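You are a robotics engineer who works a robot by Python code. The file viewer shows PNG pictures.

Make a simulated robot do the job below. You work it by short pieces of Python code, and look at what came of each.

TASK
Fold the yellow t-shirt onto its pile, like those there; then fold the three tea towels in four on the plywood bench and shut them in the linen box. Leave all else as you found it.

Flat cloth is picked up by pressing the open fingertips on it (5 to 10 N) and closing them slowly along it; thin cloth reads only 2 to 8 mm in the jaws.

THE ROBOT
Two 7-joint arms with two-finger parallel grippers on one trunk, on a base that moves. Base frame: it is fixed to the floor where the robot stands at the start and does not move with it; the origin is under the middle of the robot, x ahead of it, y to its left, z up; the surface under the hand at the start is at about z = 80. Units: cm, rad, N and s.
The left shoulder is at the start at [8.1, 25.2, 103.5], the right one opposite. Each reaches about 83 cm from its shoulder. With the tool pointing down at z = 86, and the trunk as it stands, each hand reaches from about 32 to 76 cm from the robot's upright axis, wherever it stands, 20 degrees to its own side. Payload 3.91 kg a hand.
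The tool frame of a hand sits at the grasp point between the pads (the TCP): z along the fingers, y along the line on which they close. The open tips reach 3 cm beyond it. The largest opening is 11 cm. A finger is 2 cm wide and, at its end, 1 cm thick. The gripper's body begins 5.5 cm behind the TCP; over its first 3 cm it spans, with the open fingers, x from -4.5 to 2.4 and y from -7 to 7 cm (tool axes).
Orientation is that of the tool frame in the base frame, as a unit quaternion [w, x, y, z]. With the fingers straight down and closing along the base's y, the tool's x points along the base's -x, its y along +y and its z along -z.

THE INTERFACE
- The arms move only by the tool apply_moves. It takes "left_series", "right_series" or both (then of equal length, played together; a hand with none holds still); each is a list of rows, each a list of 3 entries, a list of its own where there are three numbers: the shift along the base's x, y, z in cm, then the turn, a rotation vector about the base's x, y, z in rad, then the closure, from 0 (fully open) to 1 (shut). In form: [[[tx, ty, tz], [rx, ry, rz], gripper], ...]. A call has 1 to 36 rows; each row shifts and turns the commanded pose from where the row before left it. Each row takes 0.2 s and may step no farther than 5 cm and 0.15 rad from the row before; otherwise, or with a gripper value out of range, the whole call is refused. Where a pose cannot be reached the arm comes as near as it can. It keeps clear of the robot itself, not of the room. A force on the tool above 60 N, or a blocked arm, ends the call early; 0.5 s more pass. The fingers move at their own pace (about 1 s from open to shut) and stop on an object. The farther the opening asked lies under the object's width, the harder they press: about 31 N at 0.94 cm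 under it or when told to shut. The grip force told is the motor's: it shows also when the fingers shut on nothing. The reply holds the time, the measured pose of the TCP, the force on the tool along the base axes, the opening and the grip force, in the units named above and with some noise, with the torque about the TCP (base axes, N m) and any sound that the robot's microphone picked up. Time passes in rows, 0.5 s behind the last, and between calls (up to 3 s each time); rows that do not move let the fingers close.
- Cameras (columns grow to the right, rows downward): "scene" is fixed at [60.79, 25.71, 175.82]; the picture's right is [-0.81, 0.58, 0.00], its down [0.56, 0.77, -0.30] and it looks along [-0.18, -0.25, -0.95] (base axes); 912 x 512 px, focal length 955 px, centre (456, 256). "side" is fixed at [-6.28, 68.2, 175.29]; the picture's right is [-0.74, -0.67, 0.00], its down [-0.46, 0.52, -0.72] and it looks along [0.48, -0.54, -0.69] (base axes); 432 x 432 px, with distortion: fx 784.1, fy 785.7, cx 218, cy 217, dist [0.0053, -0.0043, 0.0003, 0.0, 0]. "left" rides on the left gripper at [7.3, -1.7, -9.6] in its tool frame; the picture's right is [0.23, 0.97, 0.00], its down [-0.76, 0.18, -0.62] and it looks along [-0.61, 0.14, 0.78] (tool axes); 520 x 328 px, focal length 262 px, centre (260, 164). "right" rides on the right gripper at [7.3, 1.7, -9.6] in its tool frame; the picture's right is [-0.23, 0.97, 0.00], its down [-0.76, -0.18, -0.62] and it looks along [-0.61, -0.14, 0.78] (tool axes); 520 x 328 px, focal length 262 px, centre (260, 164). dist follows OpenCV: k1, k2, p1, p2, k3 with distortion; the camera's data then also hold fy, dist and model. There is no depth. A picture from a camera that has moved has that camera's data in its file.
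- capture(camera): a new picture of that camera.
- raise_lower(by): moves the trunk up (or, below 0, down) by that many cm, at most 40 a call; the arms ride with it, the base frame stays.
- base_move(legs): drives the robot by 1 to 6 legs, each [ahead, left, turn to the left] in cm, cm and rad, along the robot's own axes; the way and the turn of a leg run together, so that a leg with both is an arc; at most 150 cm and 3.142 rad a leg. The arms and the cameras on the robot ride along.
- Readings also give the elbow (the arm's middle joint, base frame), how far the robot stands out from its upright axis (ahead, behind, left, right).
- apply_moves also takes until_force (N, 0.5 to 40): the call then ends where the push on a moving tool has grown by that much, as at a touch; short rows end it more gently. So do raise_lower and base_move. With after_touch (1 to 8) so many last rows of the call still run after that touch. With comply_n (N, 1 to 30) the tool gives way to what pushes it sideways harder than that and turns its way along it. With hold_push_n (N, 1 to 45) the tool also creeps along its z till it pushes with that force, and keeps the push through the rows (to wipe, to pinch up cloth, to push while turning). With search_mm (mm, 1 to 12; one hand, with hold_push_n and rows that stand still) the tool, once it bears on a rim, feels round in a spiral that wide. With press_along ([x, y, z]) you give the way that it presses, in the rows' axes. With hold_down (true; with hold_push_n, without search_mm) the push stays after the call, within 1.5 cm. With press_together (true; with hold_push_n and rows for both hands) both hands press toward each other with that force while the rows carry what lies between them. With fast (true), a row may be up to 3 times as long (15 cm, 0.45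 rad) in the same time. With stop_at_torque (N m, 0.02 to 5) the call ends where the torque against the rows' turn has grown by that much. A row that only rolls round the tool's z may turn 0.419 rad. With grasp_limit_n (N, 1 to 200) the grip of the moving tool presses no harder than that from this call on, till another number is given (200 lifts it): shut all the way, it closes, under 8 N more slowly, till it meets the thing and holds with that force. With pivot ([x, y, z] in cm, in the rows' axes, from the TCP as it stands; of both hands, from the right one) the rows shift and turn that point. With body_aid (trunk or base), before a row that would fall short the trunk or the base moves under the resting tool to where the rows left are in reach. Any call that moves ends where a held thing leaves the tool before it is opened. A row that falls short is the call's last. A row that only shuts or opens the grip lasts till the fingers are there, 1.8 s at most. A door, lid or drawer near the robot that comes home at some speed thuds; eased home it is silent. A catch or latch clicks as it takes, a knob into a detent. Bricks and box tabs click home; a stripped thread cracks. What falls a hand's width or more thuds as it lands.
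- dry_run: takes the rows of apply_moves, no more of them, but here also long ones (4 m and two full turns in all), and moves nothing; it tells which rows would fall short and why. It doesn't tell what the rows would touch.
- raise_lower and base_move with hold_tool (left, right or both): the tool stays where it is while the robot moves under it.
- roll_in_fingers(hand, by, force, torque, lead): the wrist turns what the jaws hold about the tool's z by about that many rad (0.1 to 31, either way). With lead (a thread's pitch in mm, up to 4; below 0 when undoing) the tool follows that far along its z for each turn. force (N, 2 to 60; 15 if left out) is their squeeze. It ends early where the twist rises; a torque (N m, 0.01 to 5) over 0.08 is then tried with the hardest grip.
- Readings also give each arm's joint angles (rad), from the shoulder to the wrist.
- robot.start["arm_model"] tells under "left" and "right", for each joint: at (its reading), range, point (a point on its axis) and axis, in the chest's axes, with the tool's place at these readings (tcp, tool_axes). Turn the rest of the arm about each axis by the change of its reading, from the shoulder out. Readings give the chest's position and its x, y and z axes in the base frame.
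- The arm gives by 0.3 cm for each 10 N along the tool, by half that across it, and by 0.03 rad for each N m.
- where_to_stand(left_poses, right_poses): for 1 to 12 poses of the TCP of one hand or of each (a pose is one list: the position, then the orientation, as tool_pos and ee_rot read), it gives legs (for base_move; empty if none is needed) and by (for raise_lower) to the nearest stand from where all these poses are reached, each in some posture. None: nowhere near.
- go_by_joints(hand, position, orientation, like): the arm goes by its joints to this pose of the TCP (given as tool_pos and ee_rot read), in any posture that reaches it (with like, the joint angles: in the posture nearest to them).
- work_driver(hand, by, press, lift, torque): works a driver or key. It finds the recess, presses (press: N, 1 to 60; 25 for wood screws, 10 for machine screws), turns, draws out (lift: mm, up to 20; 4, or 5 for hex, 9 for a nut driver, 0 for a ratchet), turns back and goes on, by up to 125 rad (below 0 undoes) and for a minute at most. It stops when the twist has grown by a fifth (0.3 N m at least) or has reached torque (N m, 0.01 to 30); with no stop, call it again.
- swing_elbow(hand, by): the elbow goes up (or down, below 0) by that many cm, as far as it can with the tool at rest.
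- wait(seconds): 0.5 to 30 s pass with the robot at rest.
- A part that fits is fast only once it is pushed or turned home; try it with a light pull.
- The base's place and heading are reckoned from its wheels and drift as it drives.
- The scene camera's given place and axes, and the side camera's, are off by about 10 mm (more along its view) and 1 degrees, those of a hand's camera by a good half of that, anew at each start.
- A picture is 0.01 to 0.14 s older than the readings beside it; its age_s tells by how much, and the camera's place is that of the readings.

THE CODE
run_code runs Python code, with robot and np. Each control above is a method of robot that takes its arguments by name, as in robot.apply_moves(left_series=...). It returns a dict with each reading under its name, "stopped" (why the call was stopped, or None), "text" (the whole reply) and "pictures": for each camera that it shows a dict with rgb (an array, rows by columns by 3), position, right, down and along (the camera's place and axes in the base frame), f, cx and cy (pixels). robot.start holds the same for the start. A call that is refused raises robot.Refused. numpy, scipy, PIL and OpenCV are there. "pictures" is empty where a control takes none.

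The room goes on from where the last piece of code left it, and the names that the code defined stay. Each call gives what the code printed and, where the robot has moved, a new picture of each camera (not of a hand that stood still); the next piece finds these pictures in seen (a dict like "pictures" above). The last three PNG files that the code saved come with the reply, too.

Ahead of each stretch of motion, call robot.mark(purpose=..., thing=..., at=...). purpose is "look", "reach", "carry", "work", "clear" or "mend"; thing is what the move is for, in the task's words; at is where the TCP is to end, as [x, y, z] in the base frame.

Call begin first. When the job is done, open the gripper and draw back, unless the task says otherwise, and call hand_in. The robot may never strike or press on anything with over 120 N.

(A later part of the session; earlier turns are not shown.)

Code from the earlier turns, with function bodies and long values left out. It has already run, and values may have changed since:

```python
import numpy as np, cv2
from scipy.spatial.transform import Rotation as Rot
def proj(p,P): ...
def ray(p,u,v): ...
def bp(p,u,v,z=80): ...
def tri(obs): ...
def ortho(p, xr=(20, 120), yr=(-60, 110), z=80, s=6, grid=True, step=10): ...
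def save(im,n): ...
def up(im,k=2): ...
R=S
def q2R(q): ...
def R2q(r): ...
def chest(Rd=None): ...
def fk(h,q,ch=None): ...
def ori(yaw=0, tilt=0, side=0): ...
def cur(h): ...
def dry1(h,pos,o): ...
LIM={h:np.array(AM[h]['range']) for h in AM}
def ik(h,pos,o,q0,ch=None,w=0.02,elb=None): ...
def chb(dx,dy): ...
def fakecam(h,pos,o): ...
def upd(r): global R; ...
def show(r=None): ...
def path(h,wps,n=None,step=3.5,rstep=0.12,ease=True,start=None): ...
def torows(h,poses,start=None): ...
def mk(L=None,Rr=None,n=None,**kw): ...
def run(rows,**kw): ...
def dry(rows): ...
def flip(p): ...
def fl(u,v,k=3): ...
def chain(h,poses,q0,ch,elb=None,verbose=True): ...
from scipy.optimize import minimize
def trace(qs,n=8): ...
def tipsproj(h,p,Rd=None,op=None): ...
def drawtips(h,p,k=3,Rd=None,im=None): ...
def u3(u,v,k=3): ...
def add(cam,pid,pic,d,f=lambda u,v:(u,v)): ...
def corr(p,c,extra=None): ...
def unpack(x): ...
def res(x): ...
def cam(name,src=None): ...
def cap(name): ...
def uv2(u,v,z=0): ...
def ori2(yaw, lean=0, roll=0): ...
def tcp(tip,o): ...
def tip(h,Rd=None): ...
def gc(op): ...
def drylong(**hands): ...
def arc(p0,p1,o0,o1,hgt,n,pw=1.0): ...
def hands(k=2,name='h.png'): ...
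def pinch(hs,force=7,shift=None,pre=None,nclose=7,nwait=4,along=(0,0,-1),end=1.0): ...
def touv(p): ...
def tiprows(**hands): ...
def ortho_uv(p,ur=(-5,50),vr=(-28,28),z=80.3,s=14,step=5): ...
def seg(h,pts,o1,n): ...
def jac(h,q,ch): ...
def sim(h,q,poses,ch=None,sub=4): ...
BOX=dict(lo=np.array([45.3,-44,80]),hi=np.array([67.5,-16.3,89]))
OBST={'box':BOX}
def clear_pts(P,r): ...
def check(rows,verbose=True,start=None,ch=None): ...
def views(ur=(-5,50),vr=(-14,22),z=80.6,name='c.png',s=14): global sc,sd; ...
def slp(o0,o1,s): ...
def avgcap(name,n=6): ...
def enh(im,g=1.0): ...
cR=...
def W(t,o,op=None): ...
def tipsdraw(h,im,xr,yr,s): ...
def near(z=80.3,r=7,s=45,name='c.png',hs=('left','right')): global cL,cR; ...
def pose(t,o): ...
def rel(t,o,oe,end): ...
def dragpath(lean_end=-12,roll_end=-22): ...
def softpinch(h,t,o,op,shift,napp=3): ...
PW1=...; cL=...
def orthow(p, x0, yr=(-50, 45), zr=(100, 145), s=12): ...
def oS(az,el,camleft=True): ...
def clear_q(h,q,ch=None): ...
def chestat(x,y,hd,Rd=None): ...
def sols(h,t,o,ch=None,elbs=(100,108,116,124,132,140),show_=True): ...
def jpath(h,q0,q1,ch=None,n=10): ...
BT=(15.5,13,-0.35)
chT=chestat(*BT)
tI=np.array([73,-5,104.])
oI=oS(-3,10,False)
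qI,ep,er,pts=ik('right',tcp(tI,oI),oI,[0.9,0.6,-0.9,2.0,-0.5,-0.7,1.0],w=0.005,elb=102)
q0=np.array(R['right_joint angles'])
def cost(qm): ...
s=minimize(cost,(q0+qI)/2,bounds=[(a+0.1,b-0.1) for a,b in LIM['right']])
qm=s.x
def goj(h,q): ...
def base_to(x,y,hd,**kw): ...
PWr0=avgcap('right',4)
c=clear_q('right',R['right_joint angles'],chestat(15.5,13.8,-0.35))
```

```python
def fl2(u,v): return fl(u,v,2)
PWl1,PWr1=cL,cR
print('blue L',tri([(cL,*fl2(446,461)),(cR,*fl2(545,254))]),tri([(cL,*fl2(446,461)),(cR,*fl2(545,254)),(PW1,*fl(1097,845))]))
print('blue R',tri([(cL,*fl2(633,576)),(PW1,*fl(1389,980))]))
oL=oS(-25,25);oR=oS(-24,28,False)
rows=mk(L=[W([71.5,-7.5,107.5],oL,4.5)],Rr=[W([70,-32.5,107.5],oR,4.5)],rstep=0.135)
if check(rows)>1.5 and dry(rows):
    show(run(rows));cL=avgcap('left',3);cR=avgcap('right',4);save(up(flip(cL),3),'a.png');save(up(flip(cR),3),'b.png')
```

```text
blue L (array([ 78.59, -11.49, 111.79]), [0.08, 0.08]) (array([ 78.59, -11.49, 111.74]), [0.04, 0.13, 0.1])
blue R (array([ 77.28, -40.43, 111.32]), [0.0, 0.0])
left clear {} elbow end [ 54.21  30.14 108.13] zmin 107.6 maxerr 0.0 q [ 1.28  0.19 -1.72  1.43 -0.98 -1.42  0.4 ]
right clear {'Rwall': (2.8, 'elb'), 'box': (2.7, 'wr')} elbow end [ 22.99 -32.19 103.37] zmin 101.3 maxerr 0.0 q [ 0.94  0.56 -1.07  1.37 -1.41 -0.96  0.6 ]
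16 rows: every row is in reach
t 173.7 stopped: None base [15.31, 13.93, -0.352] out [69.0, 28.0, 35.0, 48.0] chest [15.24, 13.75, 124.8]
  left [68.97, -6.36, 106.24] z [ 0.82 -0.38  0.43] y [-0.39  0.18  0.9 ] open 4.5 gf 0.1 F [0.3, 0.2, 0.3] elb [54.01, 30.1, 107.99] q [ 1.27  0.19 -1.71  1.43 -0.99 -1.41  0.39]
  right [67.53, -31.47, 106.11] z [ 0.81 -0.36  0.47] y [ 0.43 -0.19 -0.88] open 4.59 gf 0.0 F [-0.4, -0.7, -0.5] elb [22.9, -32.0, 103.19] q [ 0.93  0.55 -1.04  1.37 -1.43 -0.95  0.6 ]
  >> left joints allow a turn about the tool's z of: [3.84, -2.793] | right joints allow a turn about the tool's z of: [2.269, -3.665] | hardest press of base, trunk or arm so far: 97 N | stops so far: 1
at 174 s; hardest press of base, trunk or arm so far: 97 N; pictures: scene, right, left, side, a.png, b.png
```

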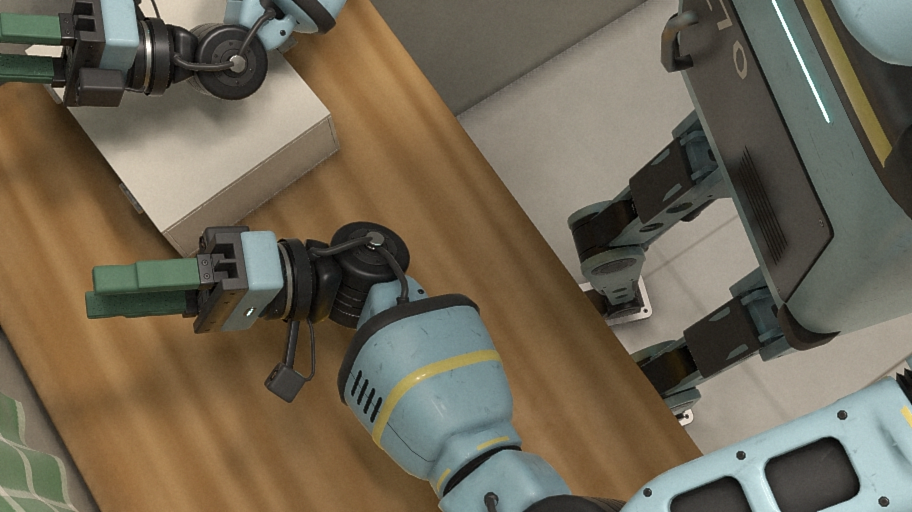

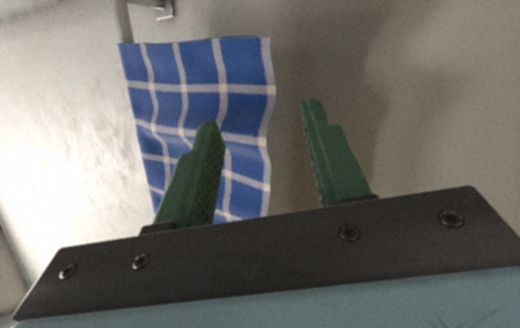

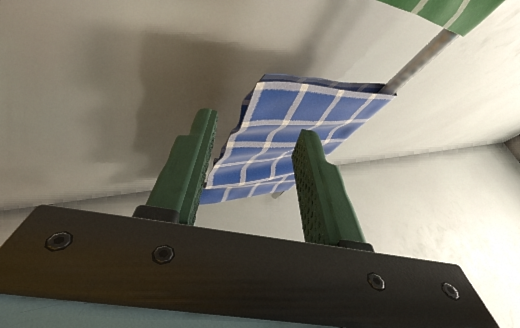

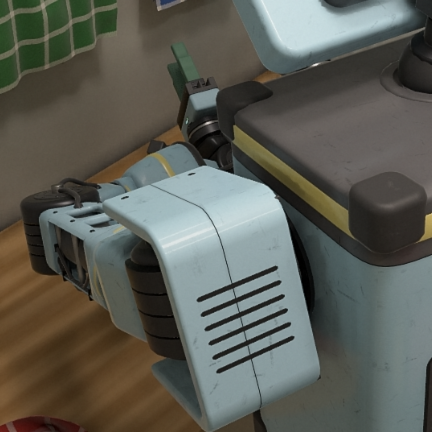

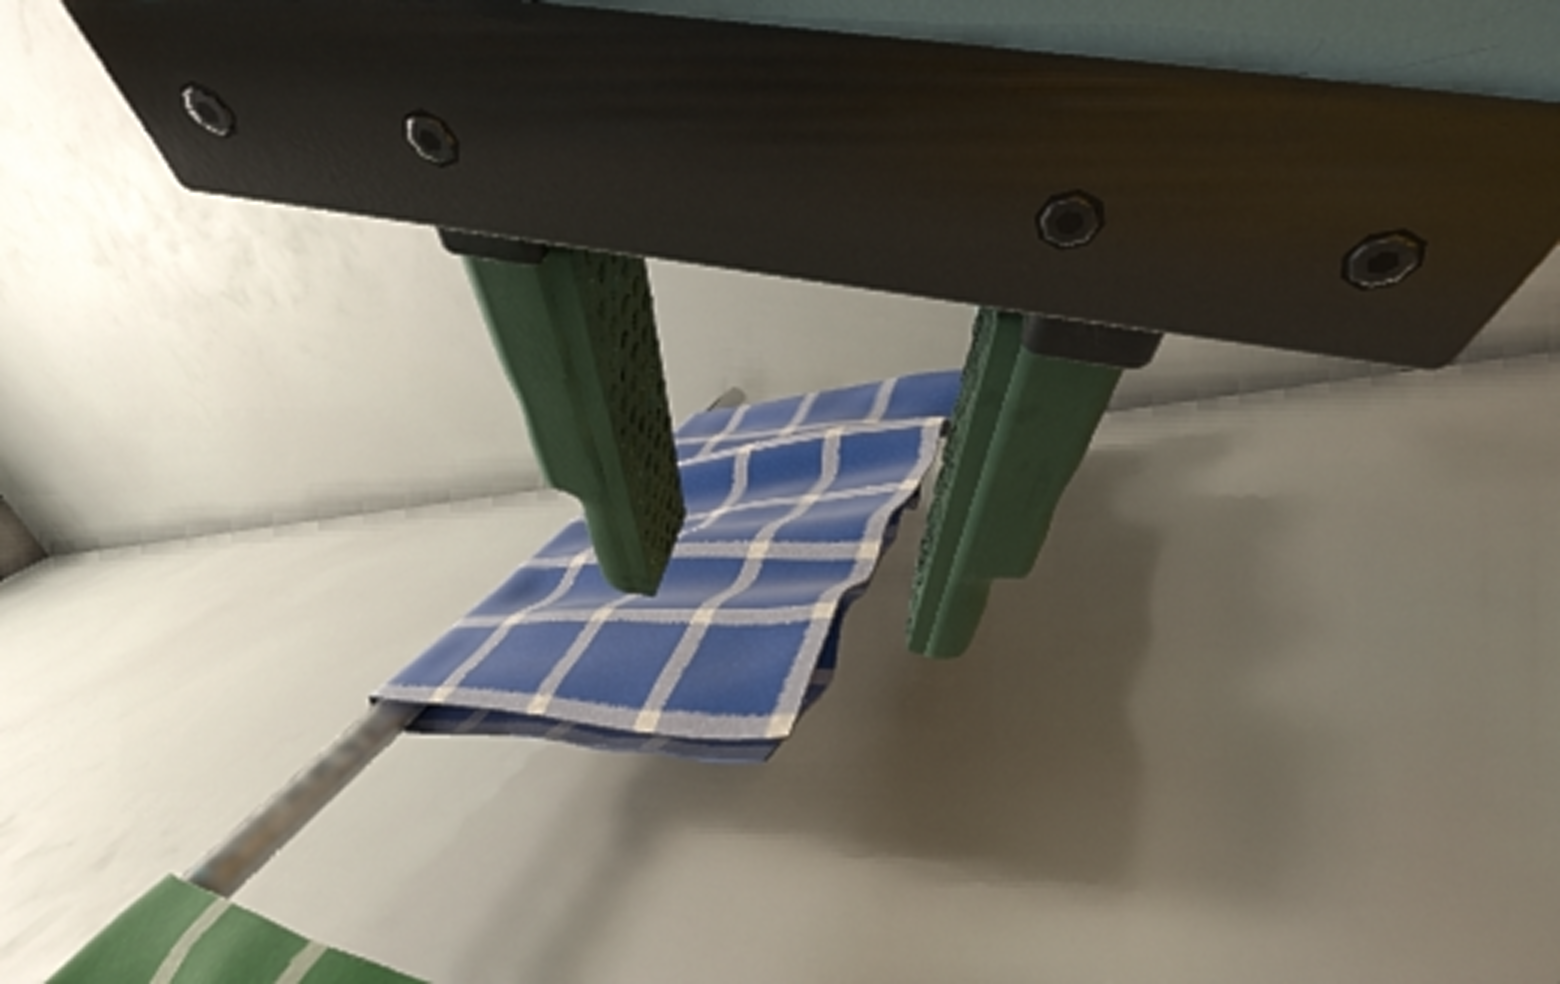

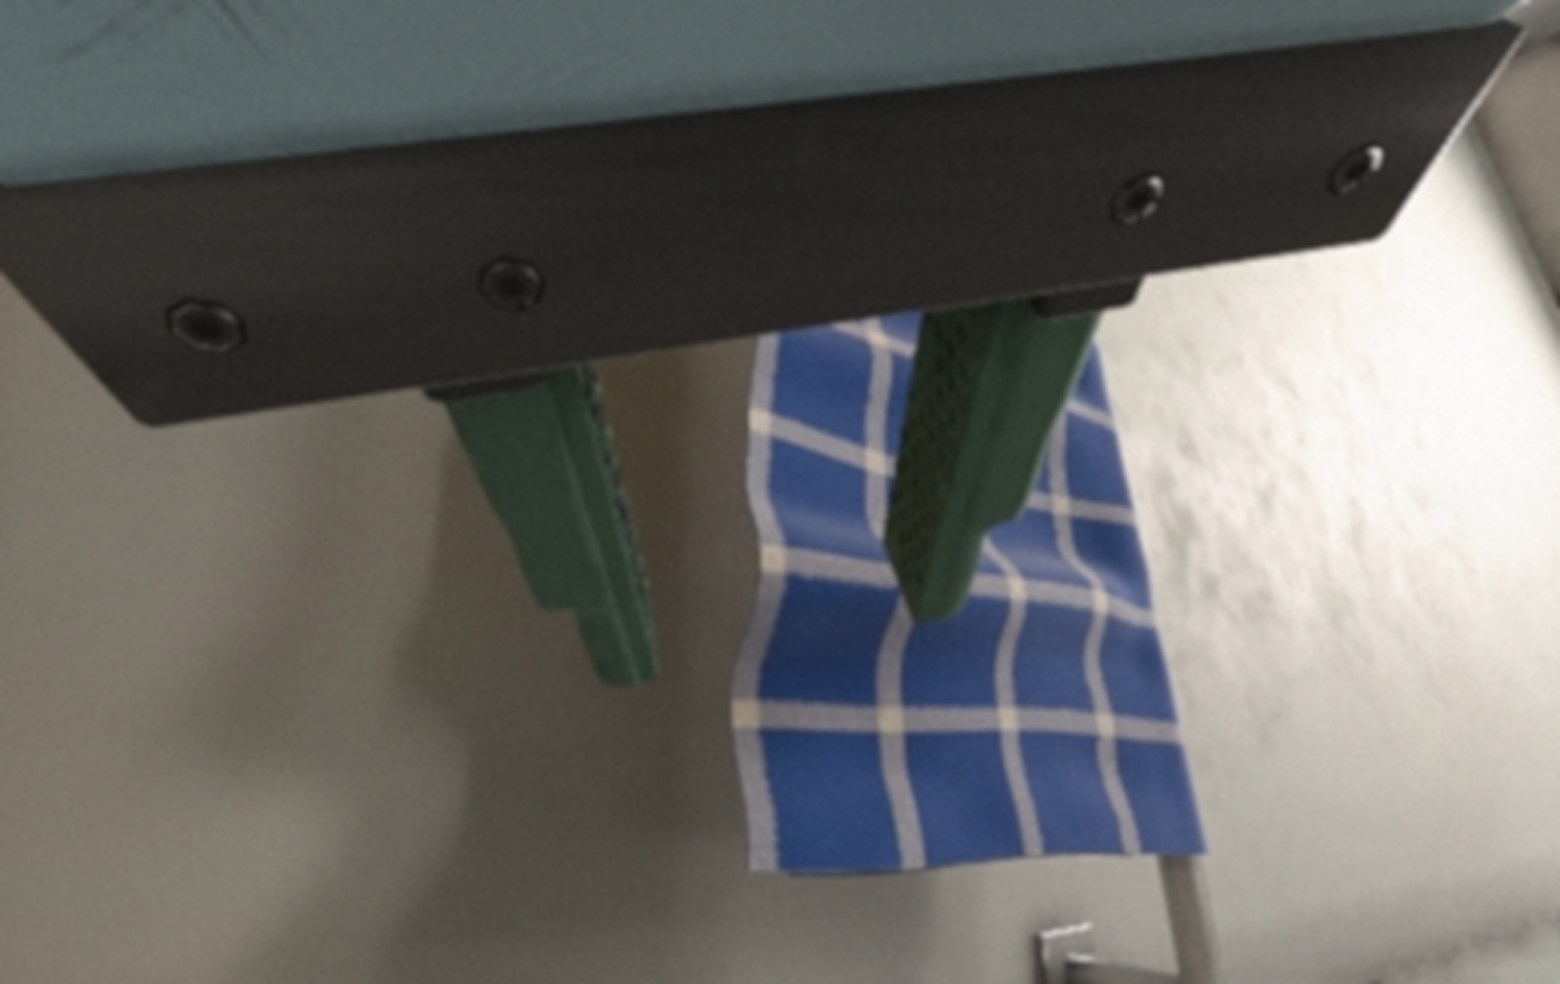

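```python
import inspect
print(tri([(cR,*fl(752,870)),(PWl1,*fl2(633,576)),(PW1,*fl(1389,980))]))
print(tri([(cR,*fl(752,870)),(PWl1,*fl2(633,576))]))
print(tri([(cR,*fl(752,870)),(PW1,*fl(1389,980))]))
print(tri([(cL,*fl(789,738)),(PWl1,*fl2(446,461))]))
cL=avgcap('left',5);cR=avgcap('right',5)
save(up(enh(flip(cL)),3),'a.png');save(up(enh(flip(cR)),3),'b.png')
sc=cap('scene');sd=cap('side')
save(np.hstack([sc['rgb'],cv2.resize(sd['rgb'],(512,512))]),'c.png')
print(tip('left'),tip('right'))
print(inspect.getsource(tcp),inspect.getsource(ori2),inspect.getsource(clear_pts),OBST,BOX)
```

```text
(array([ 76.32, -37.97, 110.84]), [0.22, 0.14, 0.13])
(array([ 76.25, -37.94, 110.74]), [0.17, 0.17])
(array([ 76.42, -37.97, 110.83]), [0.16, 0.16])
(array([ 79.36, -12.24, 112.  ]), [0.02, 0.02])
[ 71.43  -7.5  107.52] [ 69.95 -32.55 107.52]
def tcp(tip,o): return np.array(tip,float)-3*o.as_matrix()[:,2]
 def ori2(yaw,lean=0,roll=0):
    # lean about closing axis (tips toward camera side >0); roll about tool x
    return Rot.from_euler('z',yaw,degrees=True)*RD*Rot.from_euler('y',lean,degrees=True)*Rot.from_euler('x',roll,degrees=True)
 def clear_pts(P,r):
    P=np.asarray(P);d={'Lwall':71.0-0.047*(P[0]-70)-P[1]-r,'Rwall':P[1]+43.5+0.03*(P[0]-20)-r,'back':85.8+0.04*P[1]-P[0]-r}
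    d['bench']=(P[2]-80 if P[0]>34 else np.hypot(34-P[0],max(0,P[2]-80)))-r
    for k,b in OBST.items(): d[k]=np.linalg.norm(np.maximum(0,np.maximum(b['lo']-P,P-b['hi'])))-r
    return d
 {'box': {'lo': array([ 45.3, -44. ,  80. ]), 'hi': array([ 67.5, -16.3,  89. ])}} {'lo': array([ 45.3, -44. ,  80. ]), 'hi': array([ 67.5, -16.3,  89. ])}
at 174 s; hardest press of base, trunk or arm so far: 97 N; pictures: a.png, b.png, c.png
```

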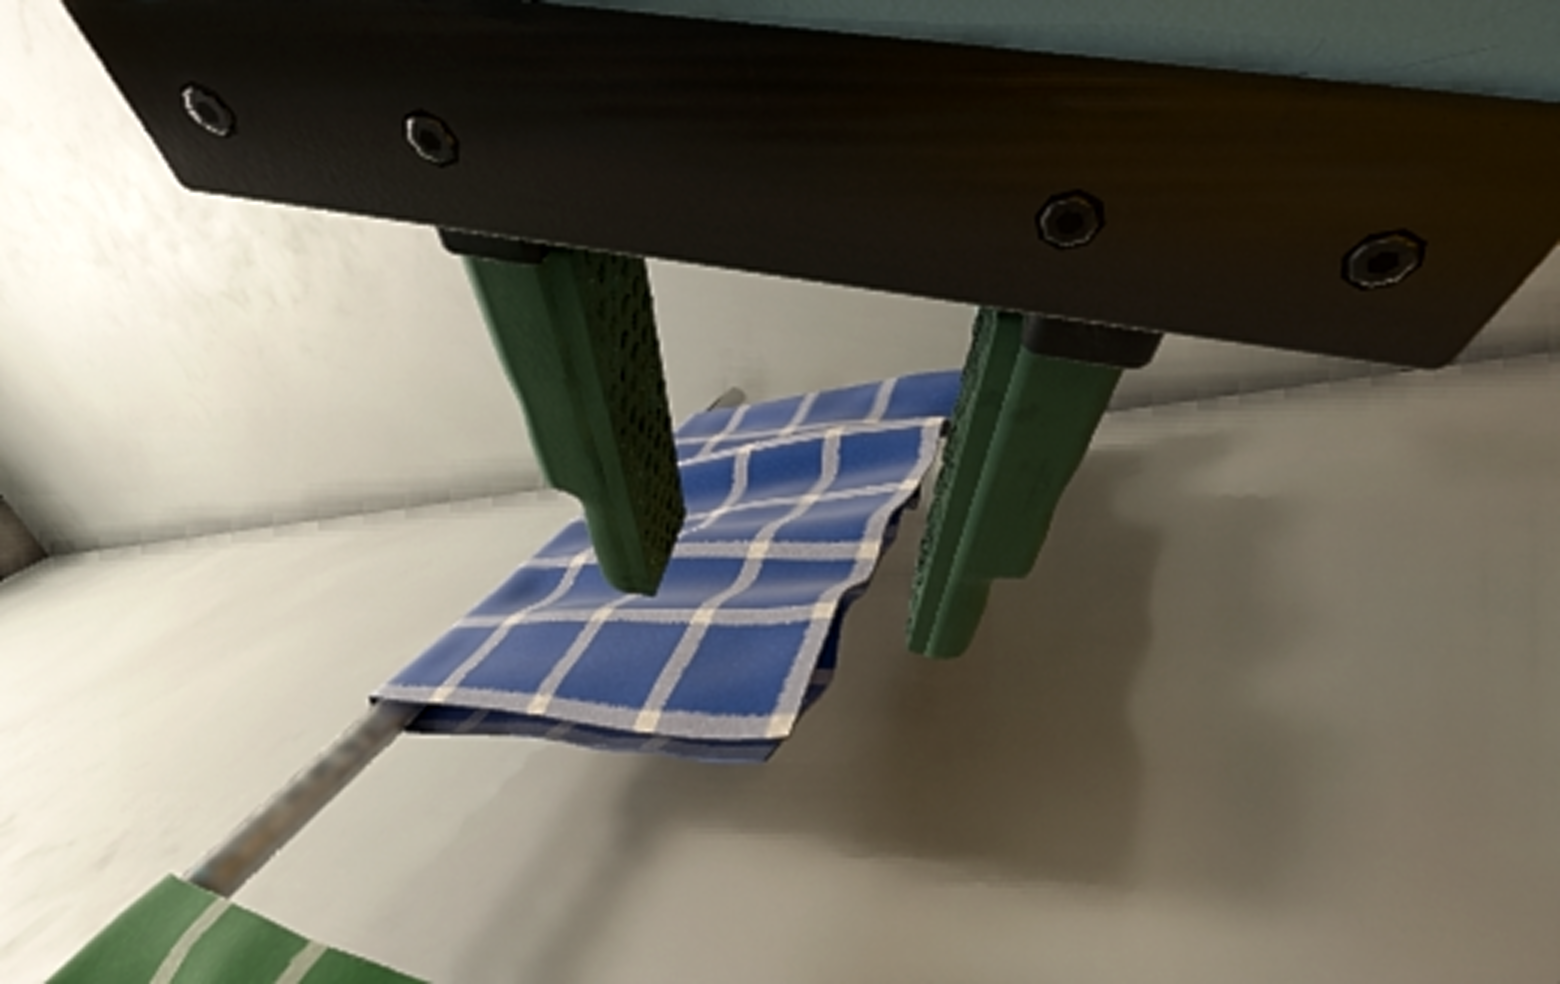

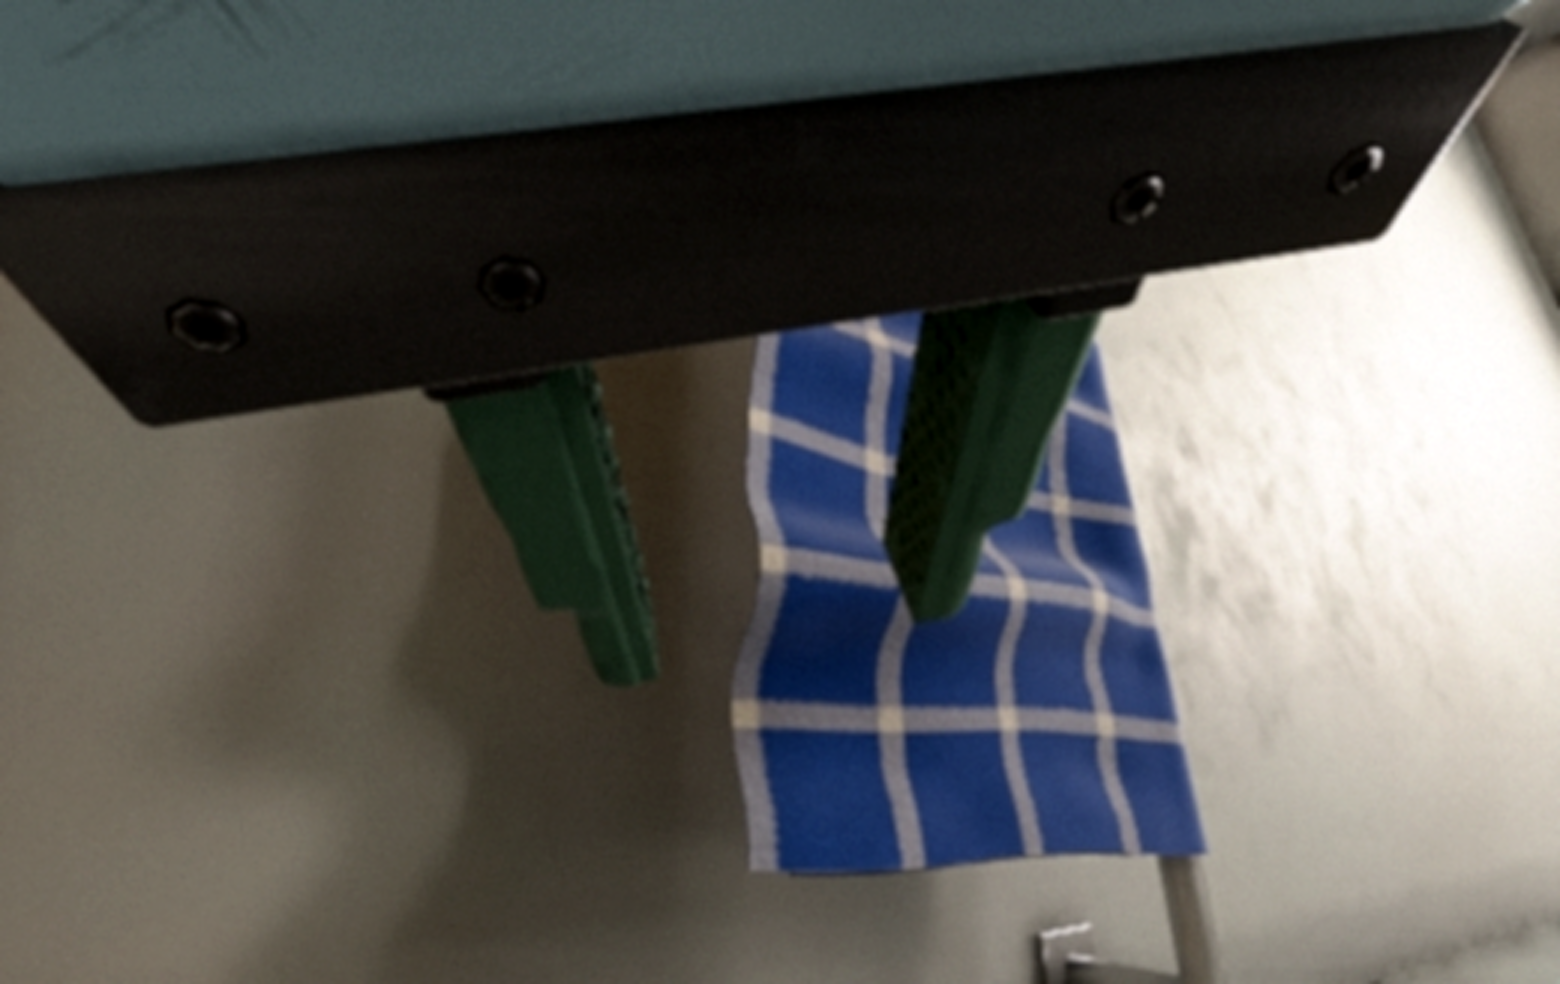

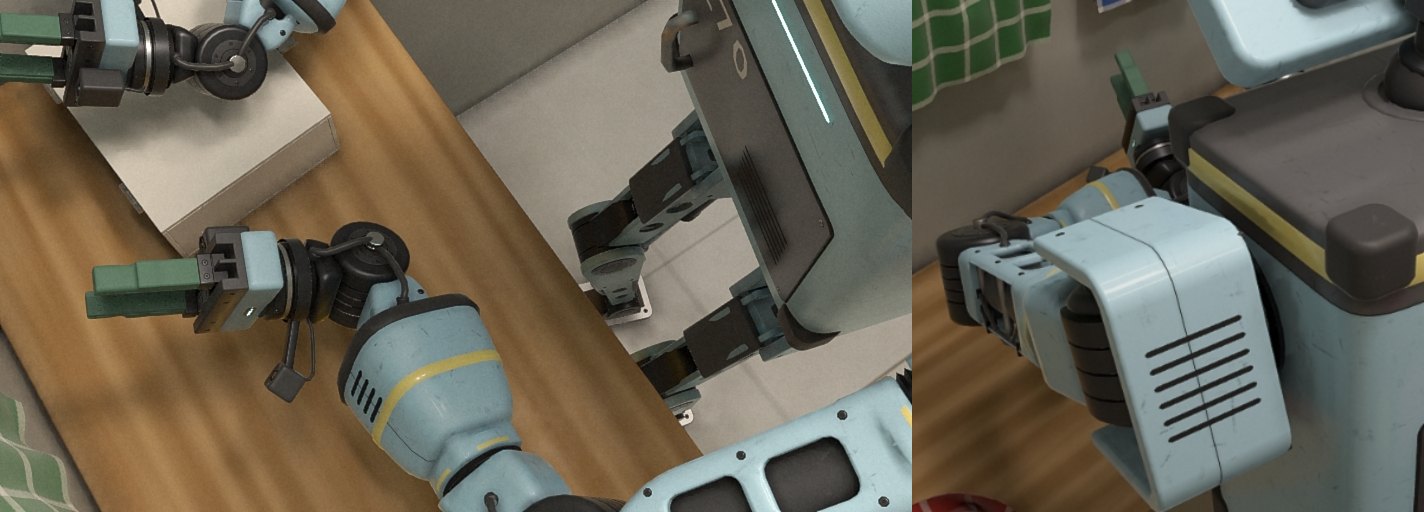

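```python
sd=avgcap('side',5)
save(up(enh(sd['rgb'][0:60,100:220]),10),'a.png')
save(up(enh(flip(PWl1)),3),'b.png')
save(up(enh(flip(PW1)),3),'c.png')
for p in (cL,cR,PWl1,PW1,PWr1,PWr0): print(np.round(p['position'],1))
```

```text
[ 65.    3.8 100.9]
[ 57.4 -34.7 100.1]
[ 52.9  13.7 101.8]
[ 51.6  26.8 101.8]
[ 48.  -25.2 100.3]
[ 60.3 -11.4 100.3]
at 174 s; hardest press of base, trunk or arm so far: 97 N; pictures: a.png, b.png, c.png
```

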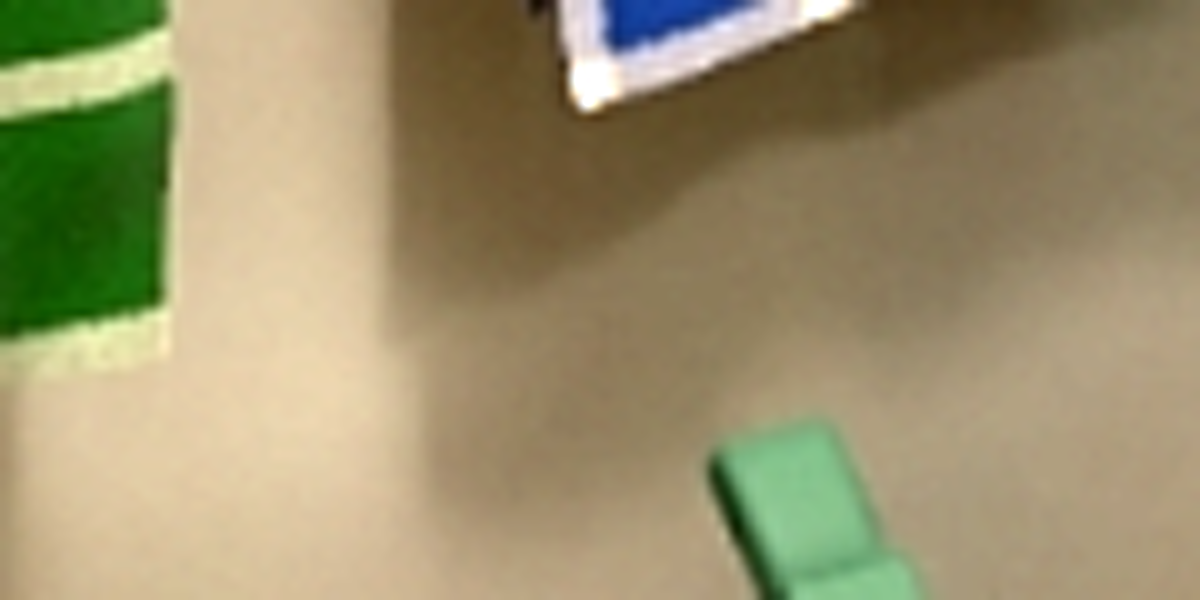

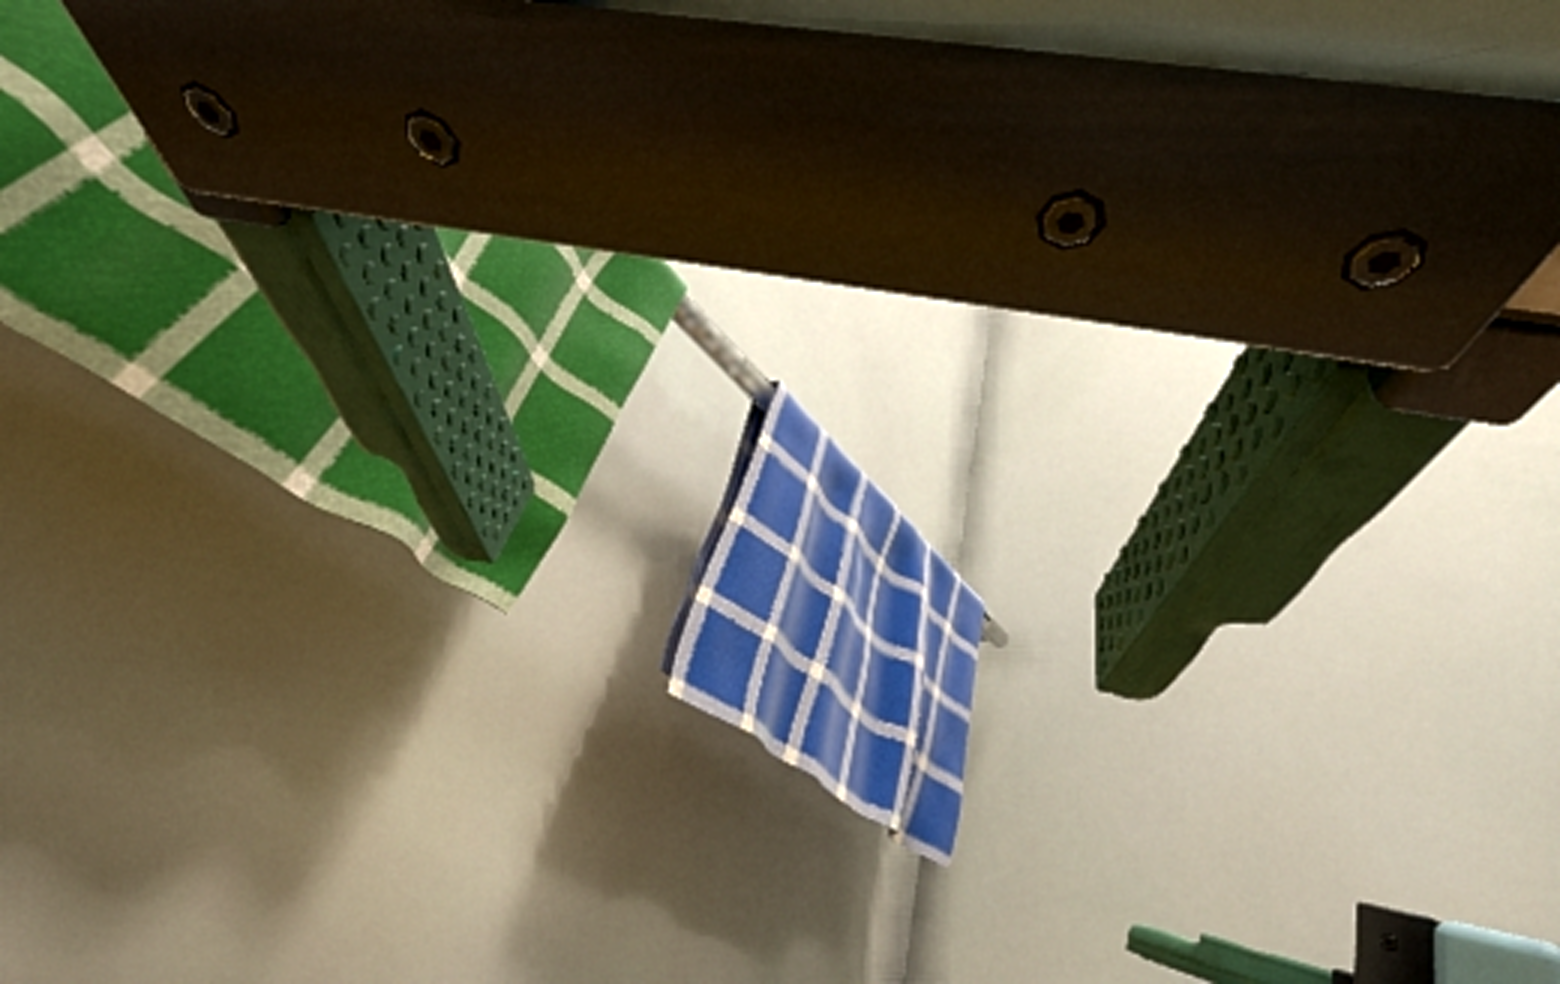

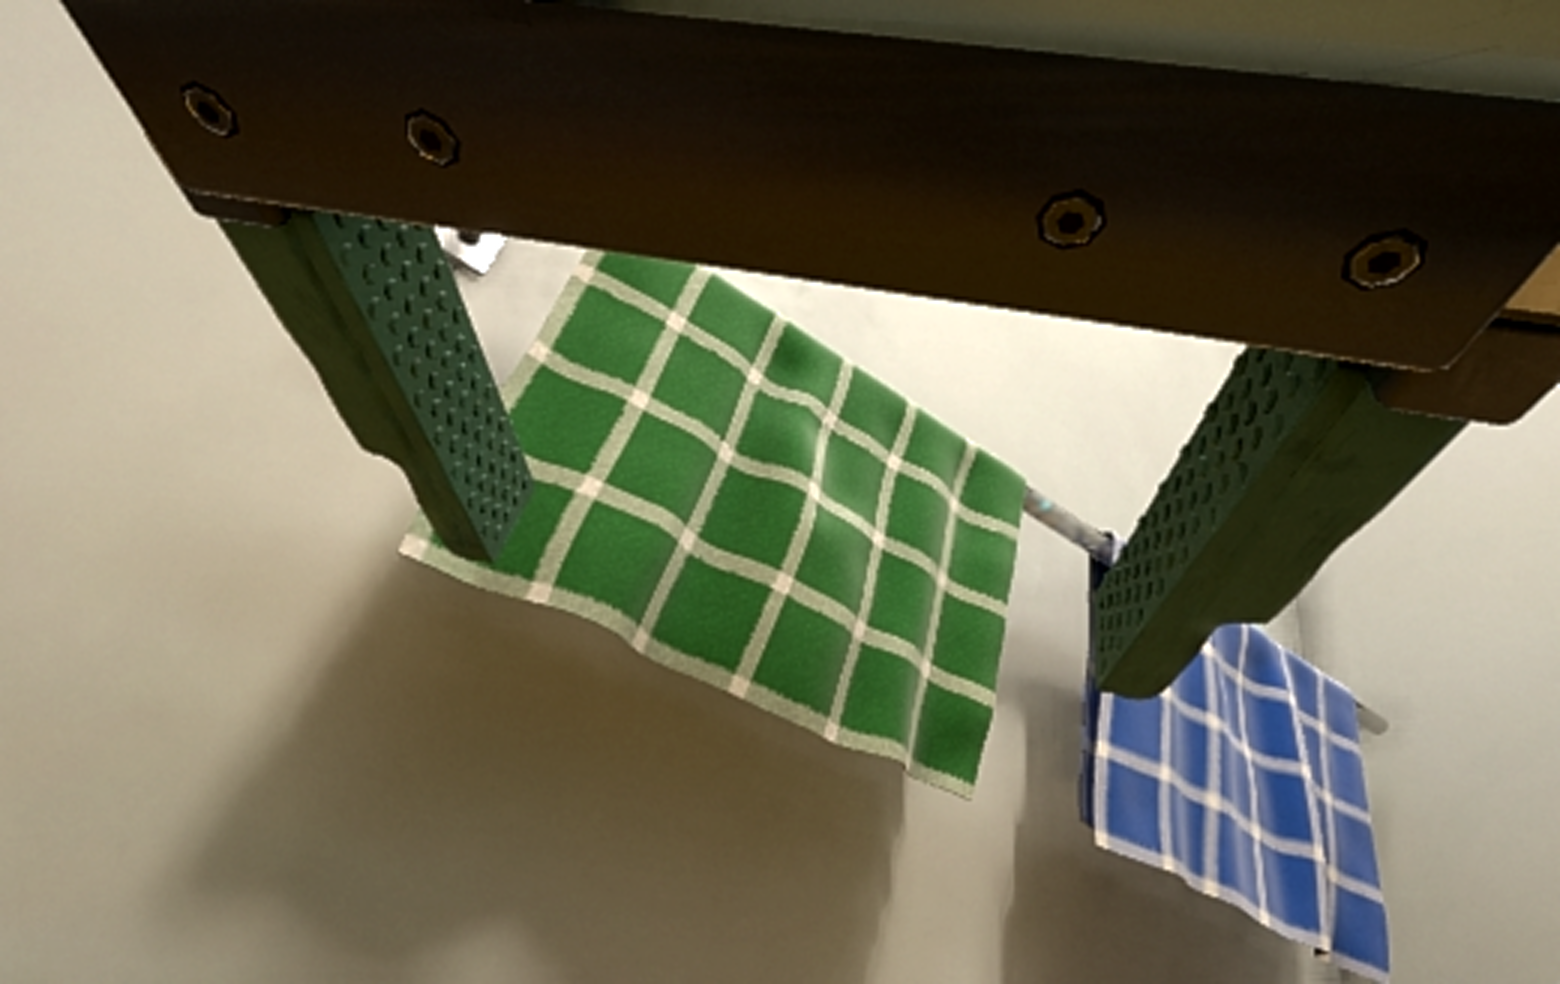

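```python
sL=(sd,100+582/10-0.45,112/10-0.45)
print('FL',tri([(cL,*fl(789,738)),(PWl1,*fl(669,692)),(PW1,*fl(1095,843)),sL]))
print('FL',tri([(cL,*fl(789,738)),sL]))
print('BL',tri([(cL,*fl(768,762)),(PWl1,*fl(661,668)),(PW1,*fl(1078,817))]))
print('FR',tri([(cR,*fl(752,870)),(PWl1,*fl(949,865)),(PW1,*fl(1389,980))]))
print('2nd from right',tri([(cR,*fl(732,715)),(PWl1,*fl(896,841)),(PW1,*fl(1324,958))]))
print('3rd from right',tri([(cR,*fl(762,560)),(PWl1,*fl(893,826)),(PW1,*fl(1320,947)),(cL,*fl(943,422))]))
print('2nd from left',tri([(cL,*fl(833,612)),(PWl1,*fl(746,727)),(PW1,*fl(1165,869))]))
print('top L',tri([(cL,*fl(370,697)),(PWl1,*fl(779,382))]))
print('top R',tri([(cR,*fl(1206,853)),(PWl1,*fl(984,600))]))
# right hand camera ray to the corner, for x = 76.3..78
for (p,u,v,n) in[(cR,*fl(752,870),'FR'),(cR,*fl(790,874),'BR'),(cL,*fl(789,738),'FL'),(cL,*fl(768,762),'BL')]:
    d=ray(p,u,v);print(n,[np.round(p['position']+d*(x-p['position'][0])/d[0],2) for x in(76,77,78,79,80,81)])
```

```text
FL (array([ 78.32, -10.73, 111.37]), [0.38, 0.37, 0.21, 0.71])
FL (array([ 78.6 , -10.69, 111.19]), [0.49, 0.49])
BL (array([ 80.72, -12.66, 113.36]), [0.03, 0.06, 0.06])
FR (array([ 76.3 , -37.96, 110.8 ]), [0.19, 0.13, 0.16])
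2nd from right (array([ 78.23, -34.14, 111.1 ]), [0.05, 0.08, 0.09])
3rd from right (array([ 76.38, -30.  , 110.92]), [0.11, 0.16, 0.27, 0.4])
2nd from left (array([ 78.22, -17.06, 112.  ]), [0.11, 0.1, 0.1])
top L (array([ 78.84, -12.81, 131.57]), [0.08, 0.08])
top R (array([ 76.54, -39.29, 130.45]), [0.3, 0.3])
FR [array([ 76.  , -37.87, 110.41]), array([ 77.  , -38.04, 110.97]), array([ 78.  , -38.21, 111.52]), array([ 79.  , -38.38, 112.08]), array([ 80.  , -38.55, 112.63]), array([ 81.  , -38.72, 113.19])]
BR [array([ 76.  , -38.07, 111.51]), array([ 77.  , -38.25, 112.12]), array([ 78.  , -38.43, 112.74]), array([ 79.  , -38.61, 113.35]), array([ 80.  , -38.79, 113.96]), array([ 81.  , -38.97, 114.57])]
FL [array([ 76.  ,  -8.51, 109.4 ]), array([ 77.  ,  -9.63, 110.18]), array([ 78.  , -10.75, 110.95]), array([ 79.  , -11.87, 111.73]), array([ 80.  , -12.99, 112.51]), array([ 81.  , -14.11, 113.28])]
BL [array([ 76.  ,  -7.73, 109.59]), array([ 77.  ,  -8.78, 110.38]), array([ 78.  ,  -9.83, 111.18]), array([ 79.  , -10.88, 111.97]), array([ 80.  , -11.92, 112.77]), array([ 81.  , -12.97, 113.56])]
at 174 s; hardest press of base, trunk or arm so far: 97 N; pictures: none, as the robot has not moved
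```

```python
print([np.round(j['range'],2) for j in robot.start['arm_model']['left']['joints']] if 'joints' in robot.start['arm_model']['left'] else robot.start['arm_model']['left'].keys())
for elL,azL,elR in[(30,-20,35),(35,-18,38),(38,-15,40)]:
    oL=oS(azL,elL);oR=oS(-24,elR,False)
    TL=np.array([79.0,-13.25,114.2]);TR=np.array([77.0,-36.8,113.2])
    zL=oL.as_matrix()[:,2];zR=oR.as_matrix()[:,2]
    rows=mk(L=[W(TL-4*zL,oL,4.5),W(TL,oL)],Rr=[W(TR-4*zR,oR,4.5),W(TR,oR)],step=2.0)
    print(elL,azL,elR);check(rows);dry(rows)
```

```text
dict_keys(['at', 'range', 'point', 'axis', 'slides', 'tcp', 'tool_axes'])
30 -20 35
left clear {} elbow end [ 52.75  21.71 111.8 ] zmin 108.3 maxerr 0.0 q [ 1.39 -0.06 -1.63  0.93 -0.97 -1.26  0.51]
right clear {'Rwall': (2.9, 'cam'), 'box': (2.7, 'fore2')} elbow end [ 30.49 -29.31 107.64] zmin 103.6 maxerr 0.0 q [ 1.17  0.39 -1.1   0.9  -1.62 -0.92  0.94]
7 rows: every row is in reach
35 -18 38
left clear {} elbow end [ 51.28  19.58 111.45] zmin 108.1 maxerr 0.0 q [ 1.37 -0.13 -1.65  0.76 -1.05 -1.31  0.6 ]
right clear {'Rwall': (2.7, 'cam'), 'box': (2.5, 'fore2')} elbow end [ 31.45 -28.34 107.87] zmin 103.5 maxerr 0.0 q [ 1.19  0.35 -1.12  0.8  -1.68 -0.98  1.03]
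7 rows: every row is in reach
38 -15 40
left clear {} elbow end [ 49.45  17.22 111.32] zmin 108.0 maxerr 0.0 q [ 1.36 -0.22 -1.66  0.58 -1.09 -1.34  0.66]
right clear {'Rwall': (2.6, 'cam'), 'box': (2.0, 'wr')} elbow end [ 32.19 -27.54 108.07] zmin 103.5 maxerr 0.0 q [ 1.21  0.32 -1.14  0.72 -1.72 -1.03  1.08]
7 rows: every row is in reach
at 174 s; hardest press of base, trunk or arm so far: 97 N; pictures: scene, side
```

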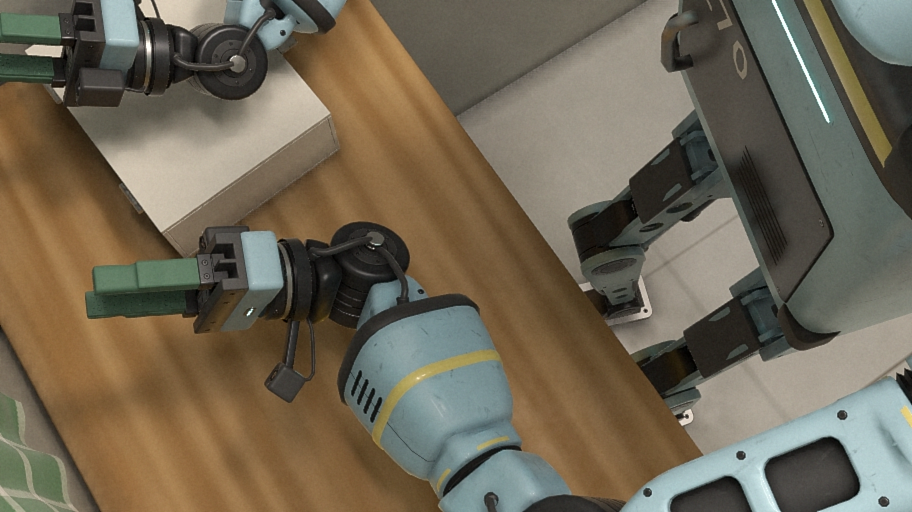

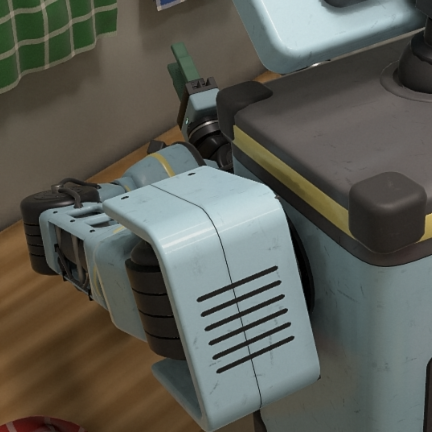

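```python
oL=oS(-19,34);oR=oS(-24,36,False)
TL=np.array([79.0,-13.25,114.2]);TR=np.array([77.0,-36.8,113.2])
zL=oL.as_matrix()[:,2];zR=oR.as_matrix()[:,2]
rows=mk(L=[W(TL-2.8*zL,oL,4.5)],Rr=[W(TR-2.8*zR,oR,4.5)],step=2.0)
cL0,cR0=cL,cR
if check(rows)>1.5 and dry(rows):
    robot.mark(purpose='reach',thing='blue tea towel',at=list(map(float,tcp(TL,oL))))
    run(rows)
    cL=avgcap('left',5);cR=avgcap('right',5)
    save(up(enh(flip(cL)),3),'a.png');save(up(enh(flip(cR)),3),'b.png')
    print(tip('left'),tip('right'))
```

```text
left clear {} elbow end [ 51.99  21.64 110.36] zmin 108.2 maxerr 0.0 q [ 1.34 -0.07 -1.66  0.92 -1.05 -1.36  0.54]
right clear {'Rwall': (3.7, 'cam'), 'box': (2.7, 'fore2')} elbow end [ 28.79 -29.91 106.23] zmin 103.5 maxerr 0.0 q [ 1.11  0.42 -1.1   0.98 -1.62 -0.97  0.91]
6 rows: every row is in reach
[ 76.75 -12.5  112.69] [ 74.92 -35.87 111.55]
at 176 s; hardest press of base, trunk or arm so far: 97 N; pictures: scene, right, left, side, a.png, b.png
```

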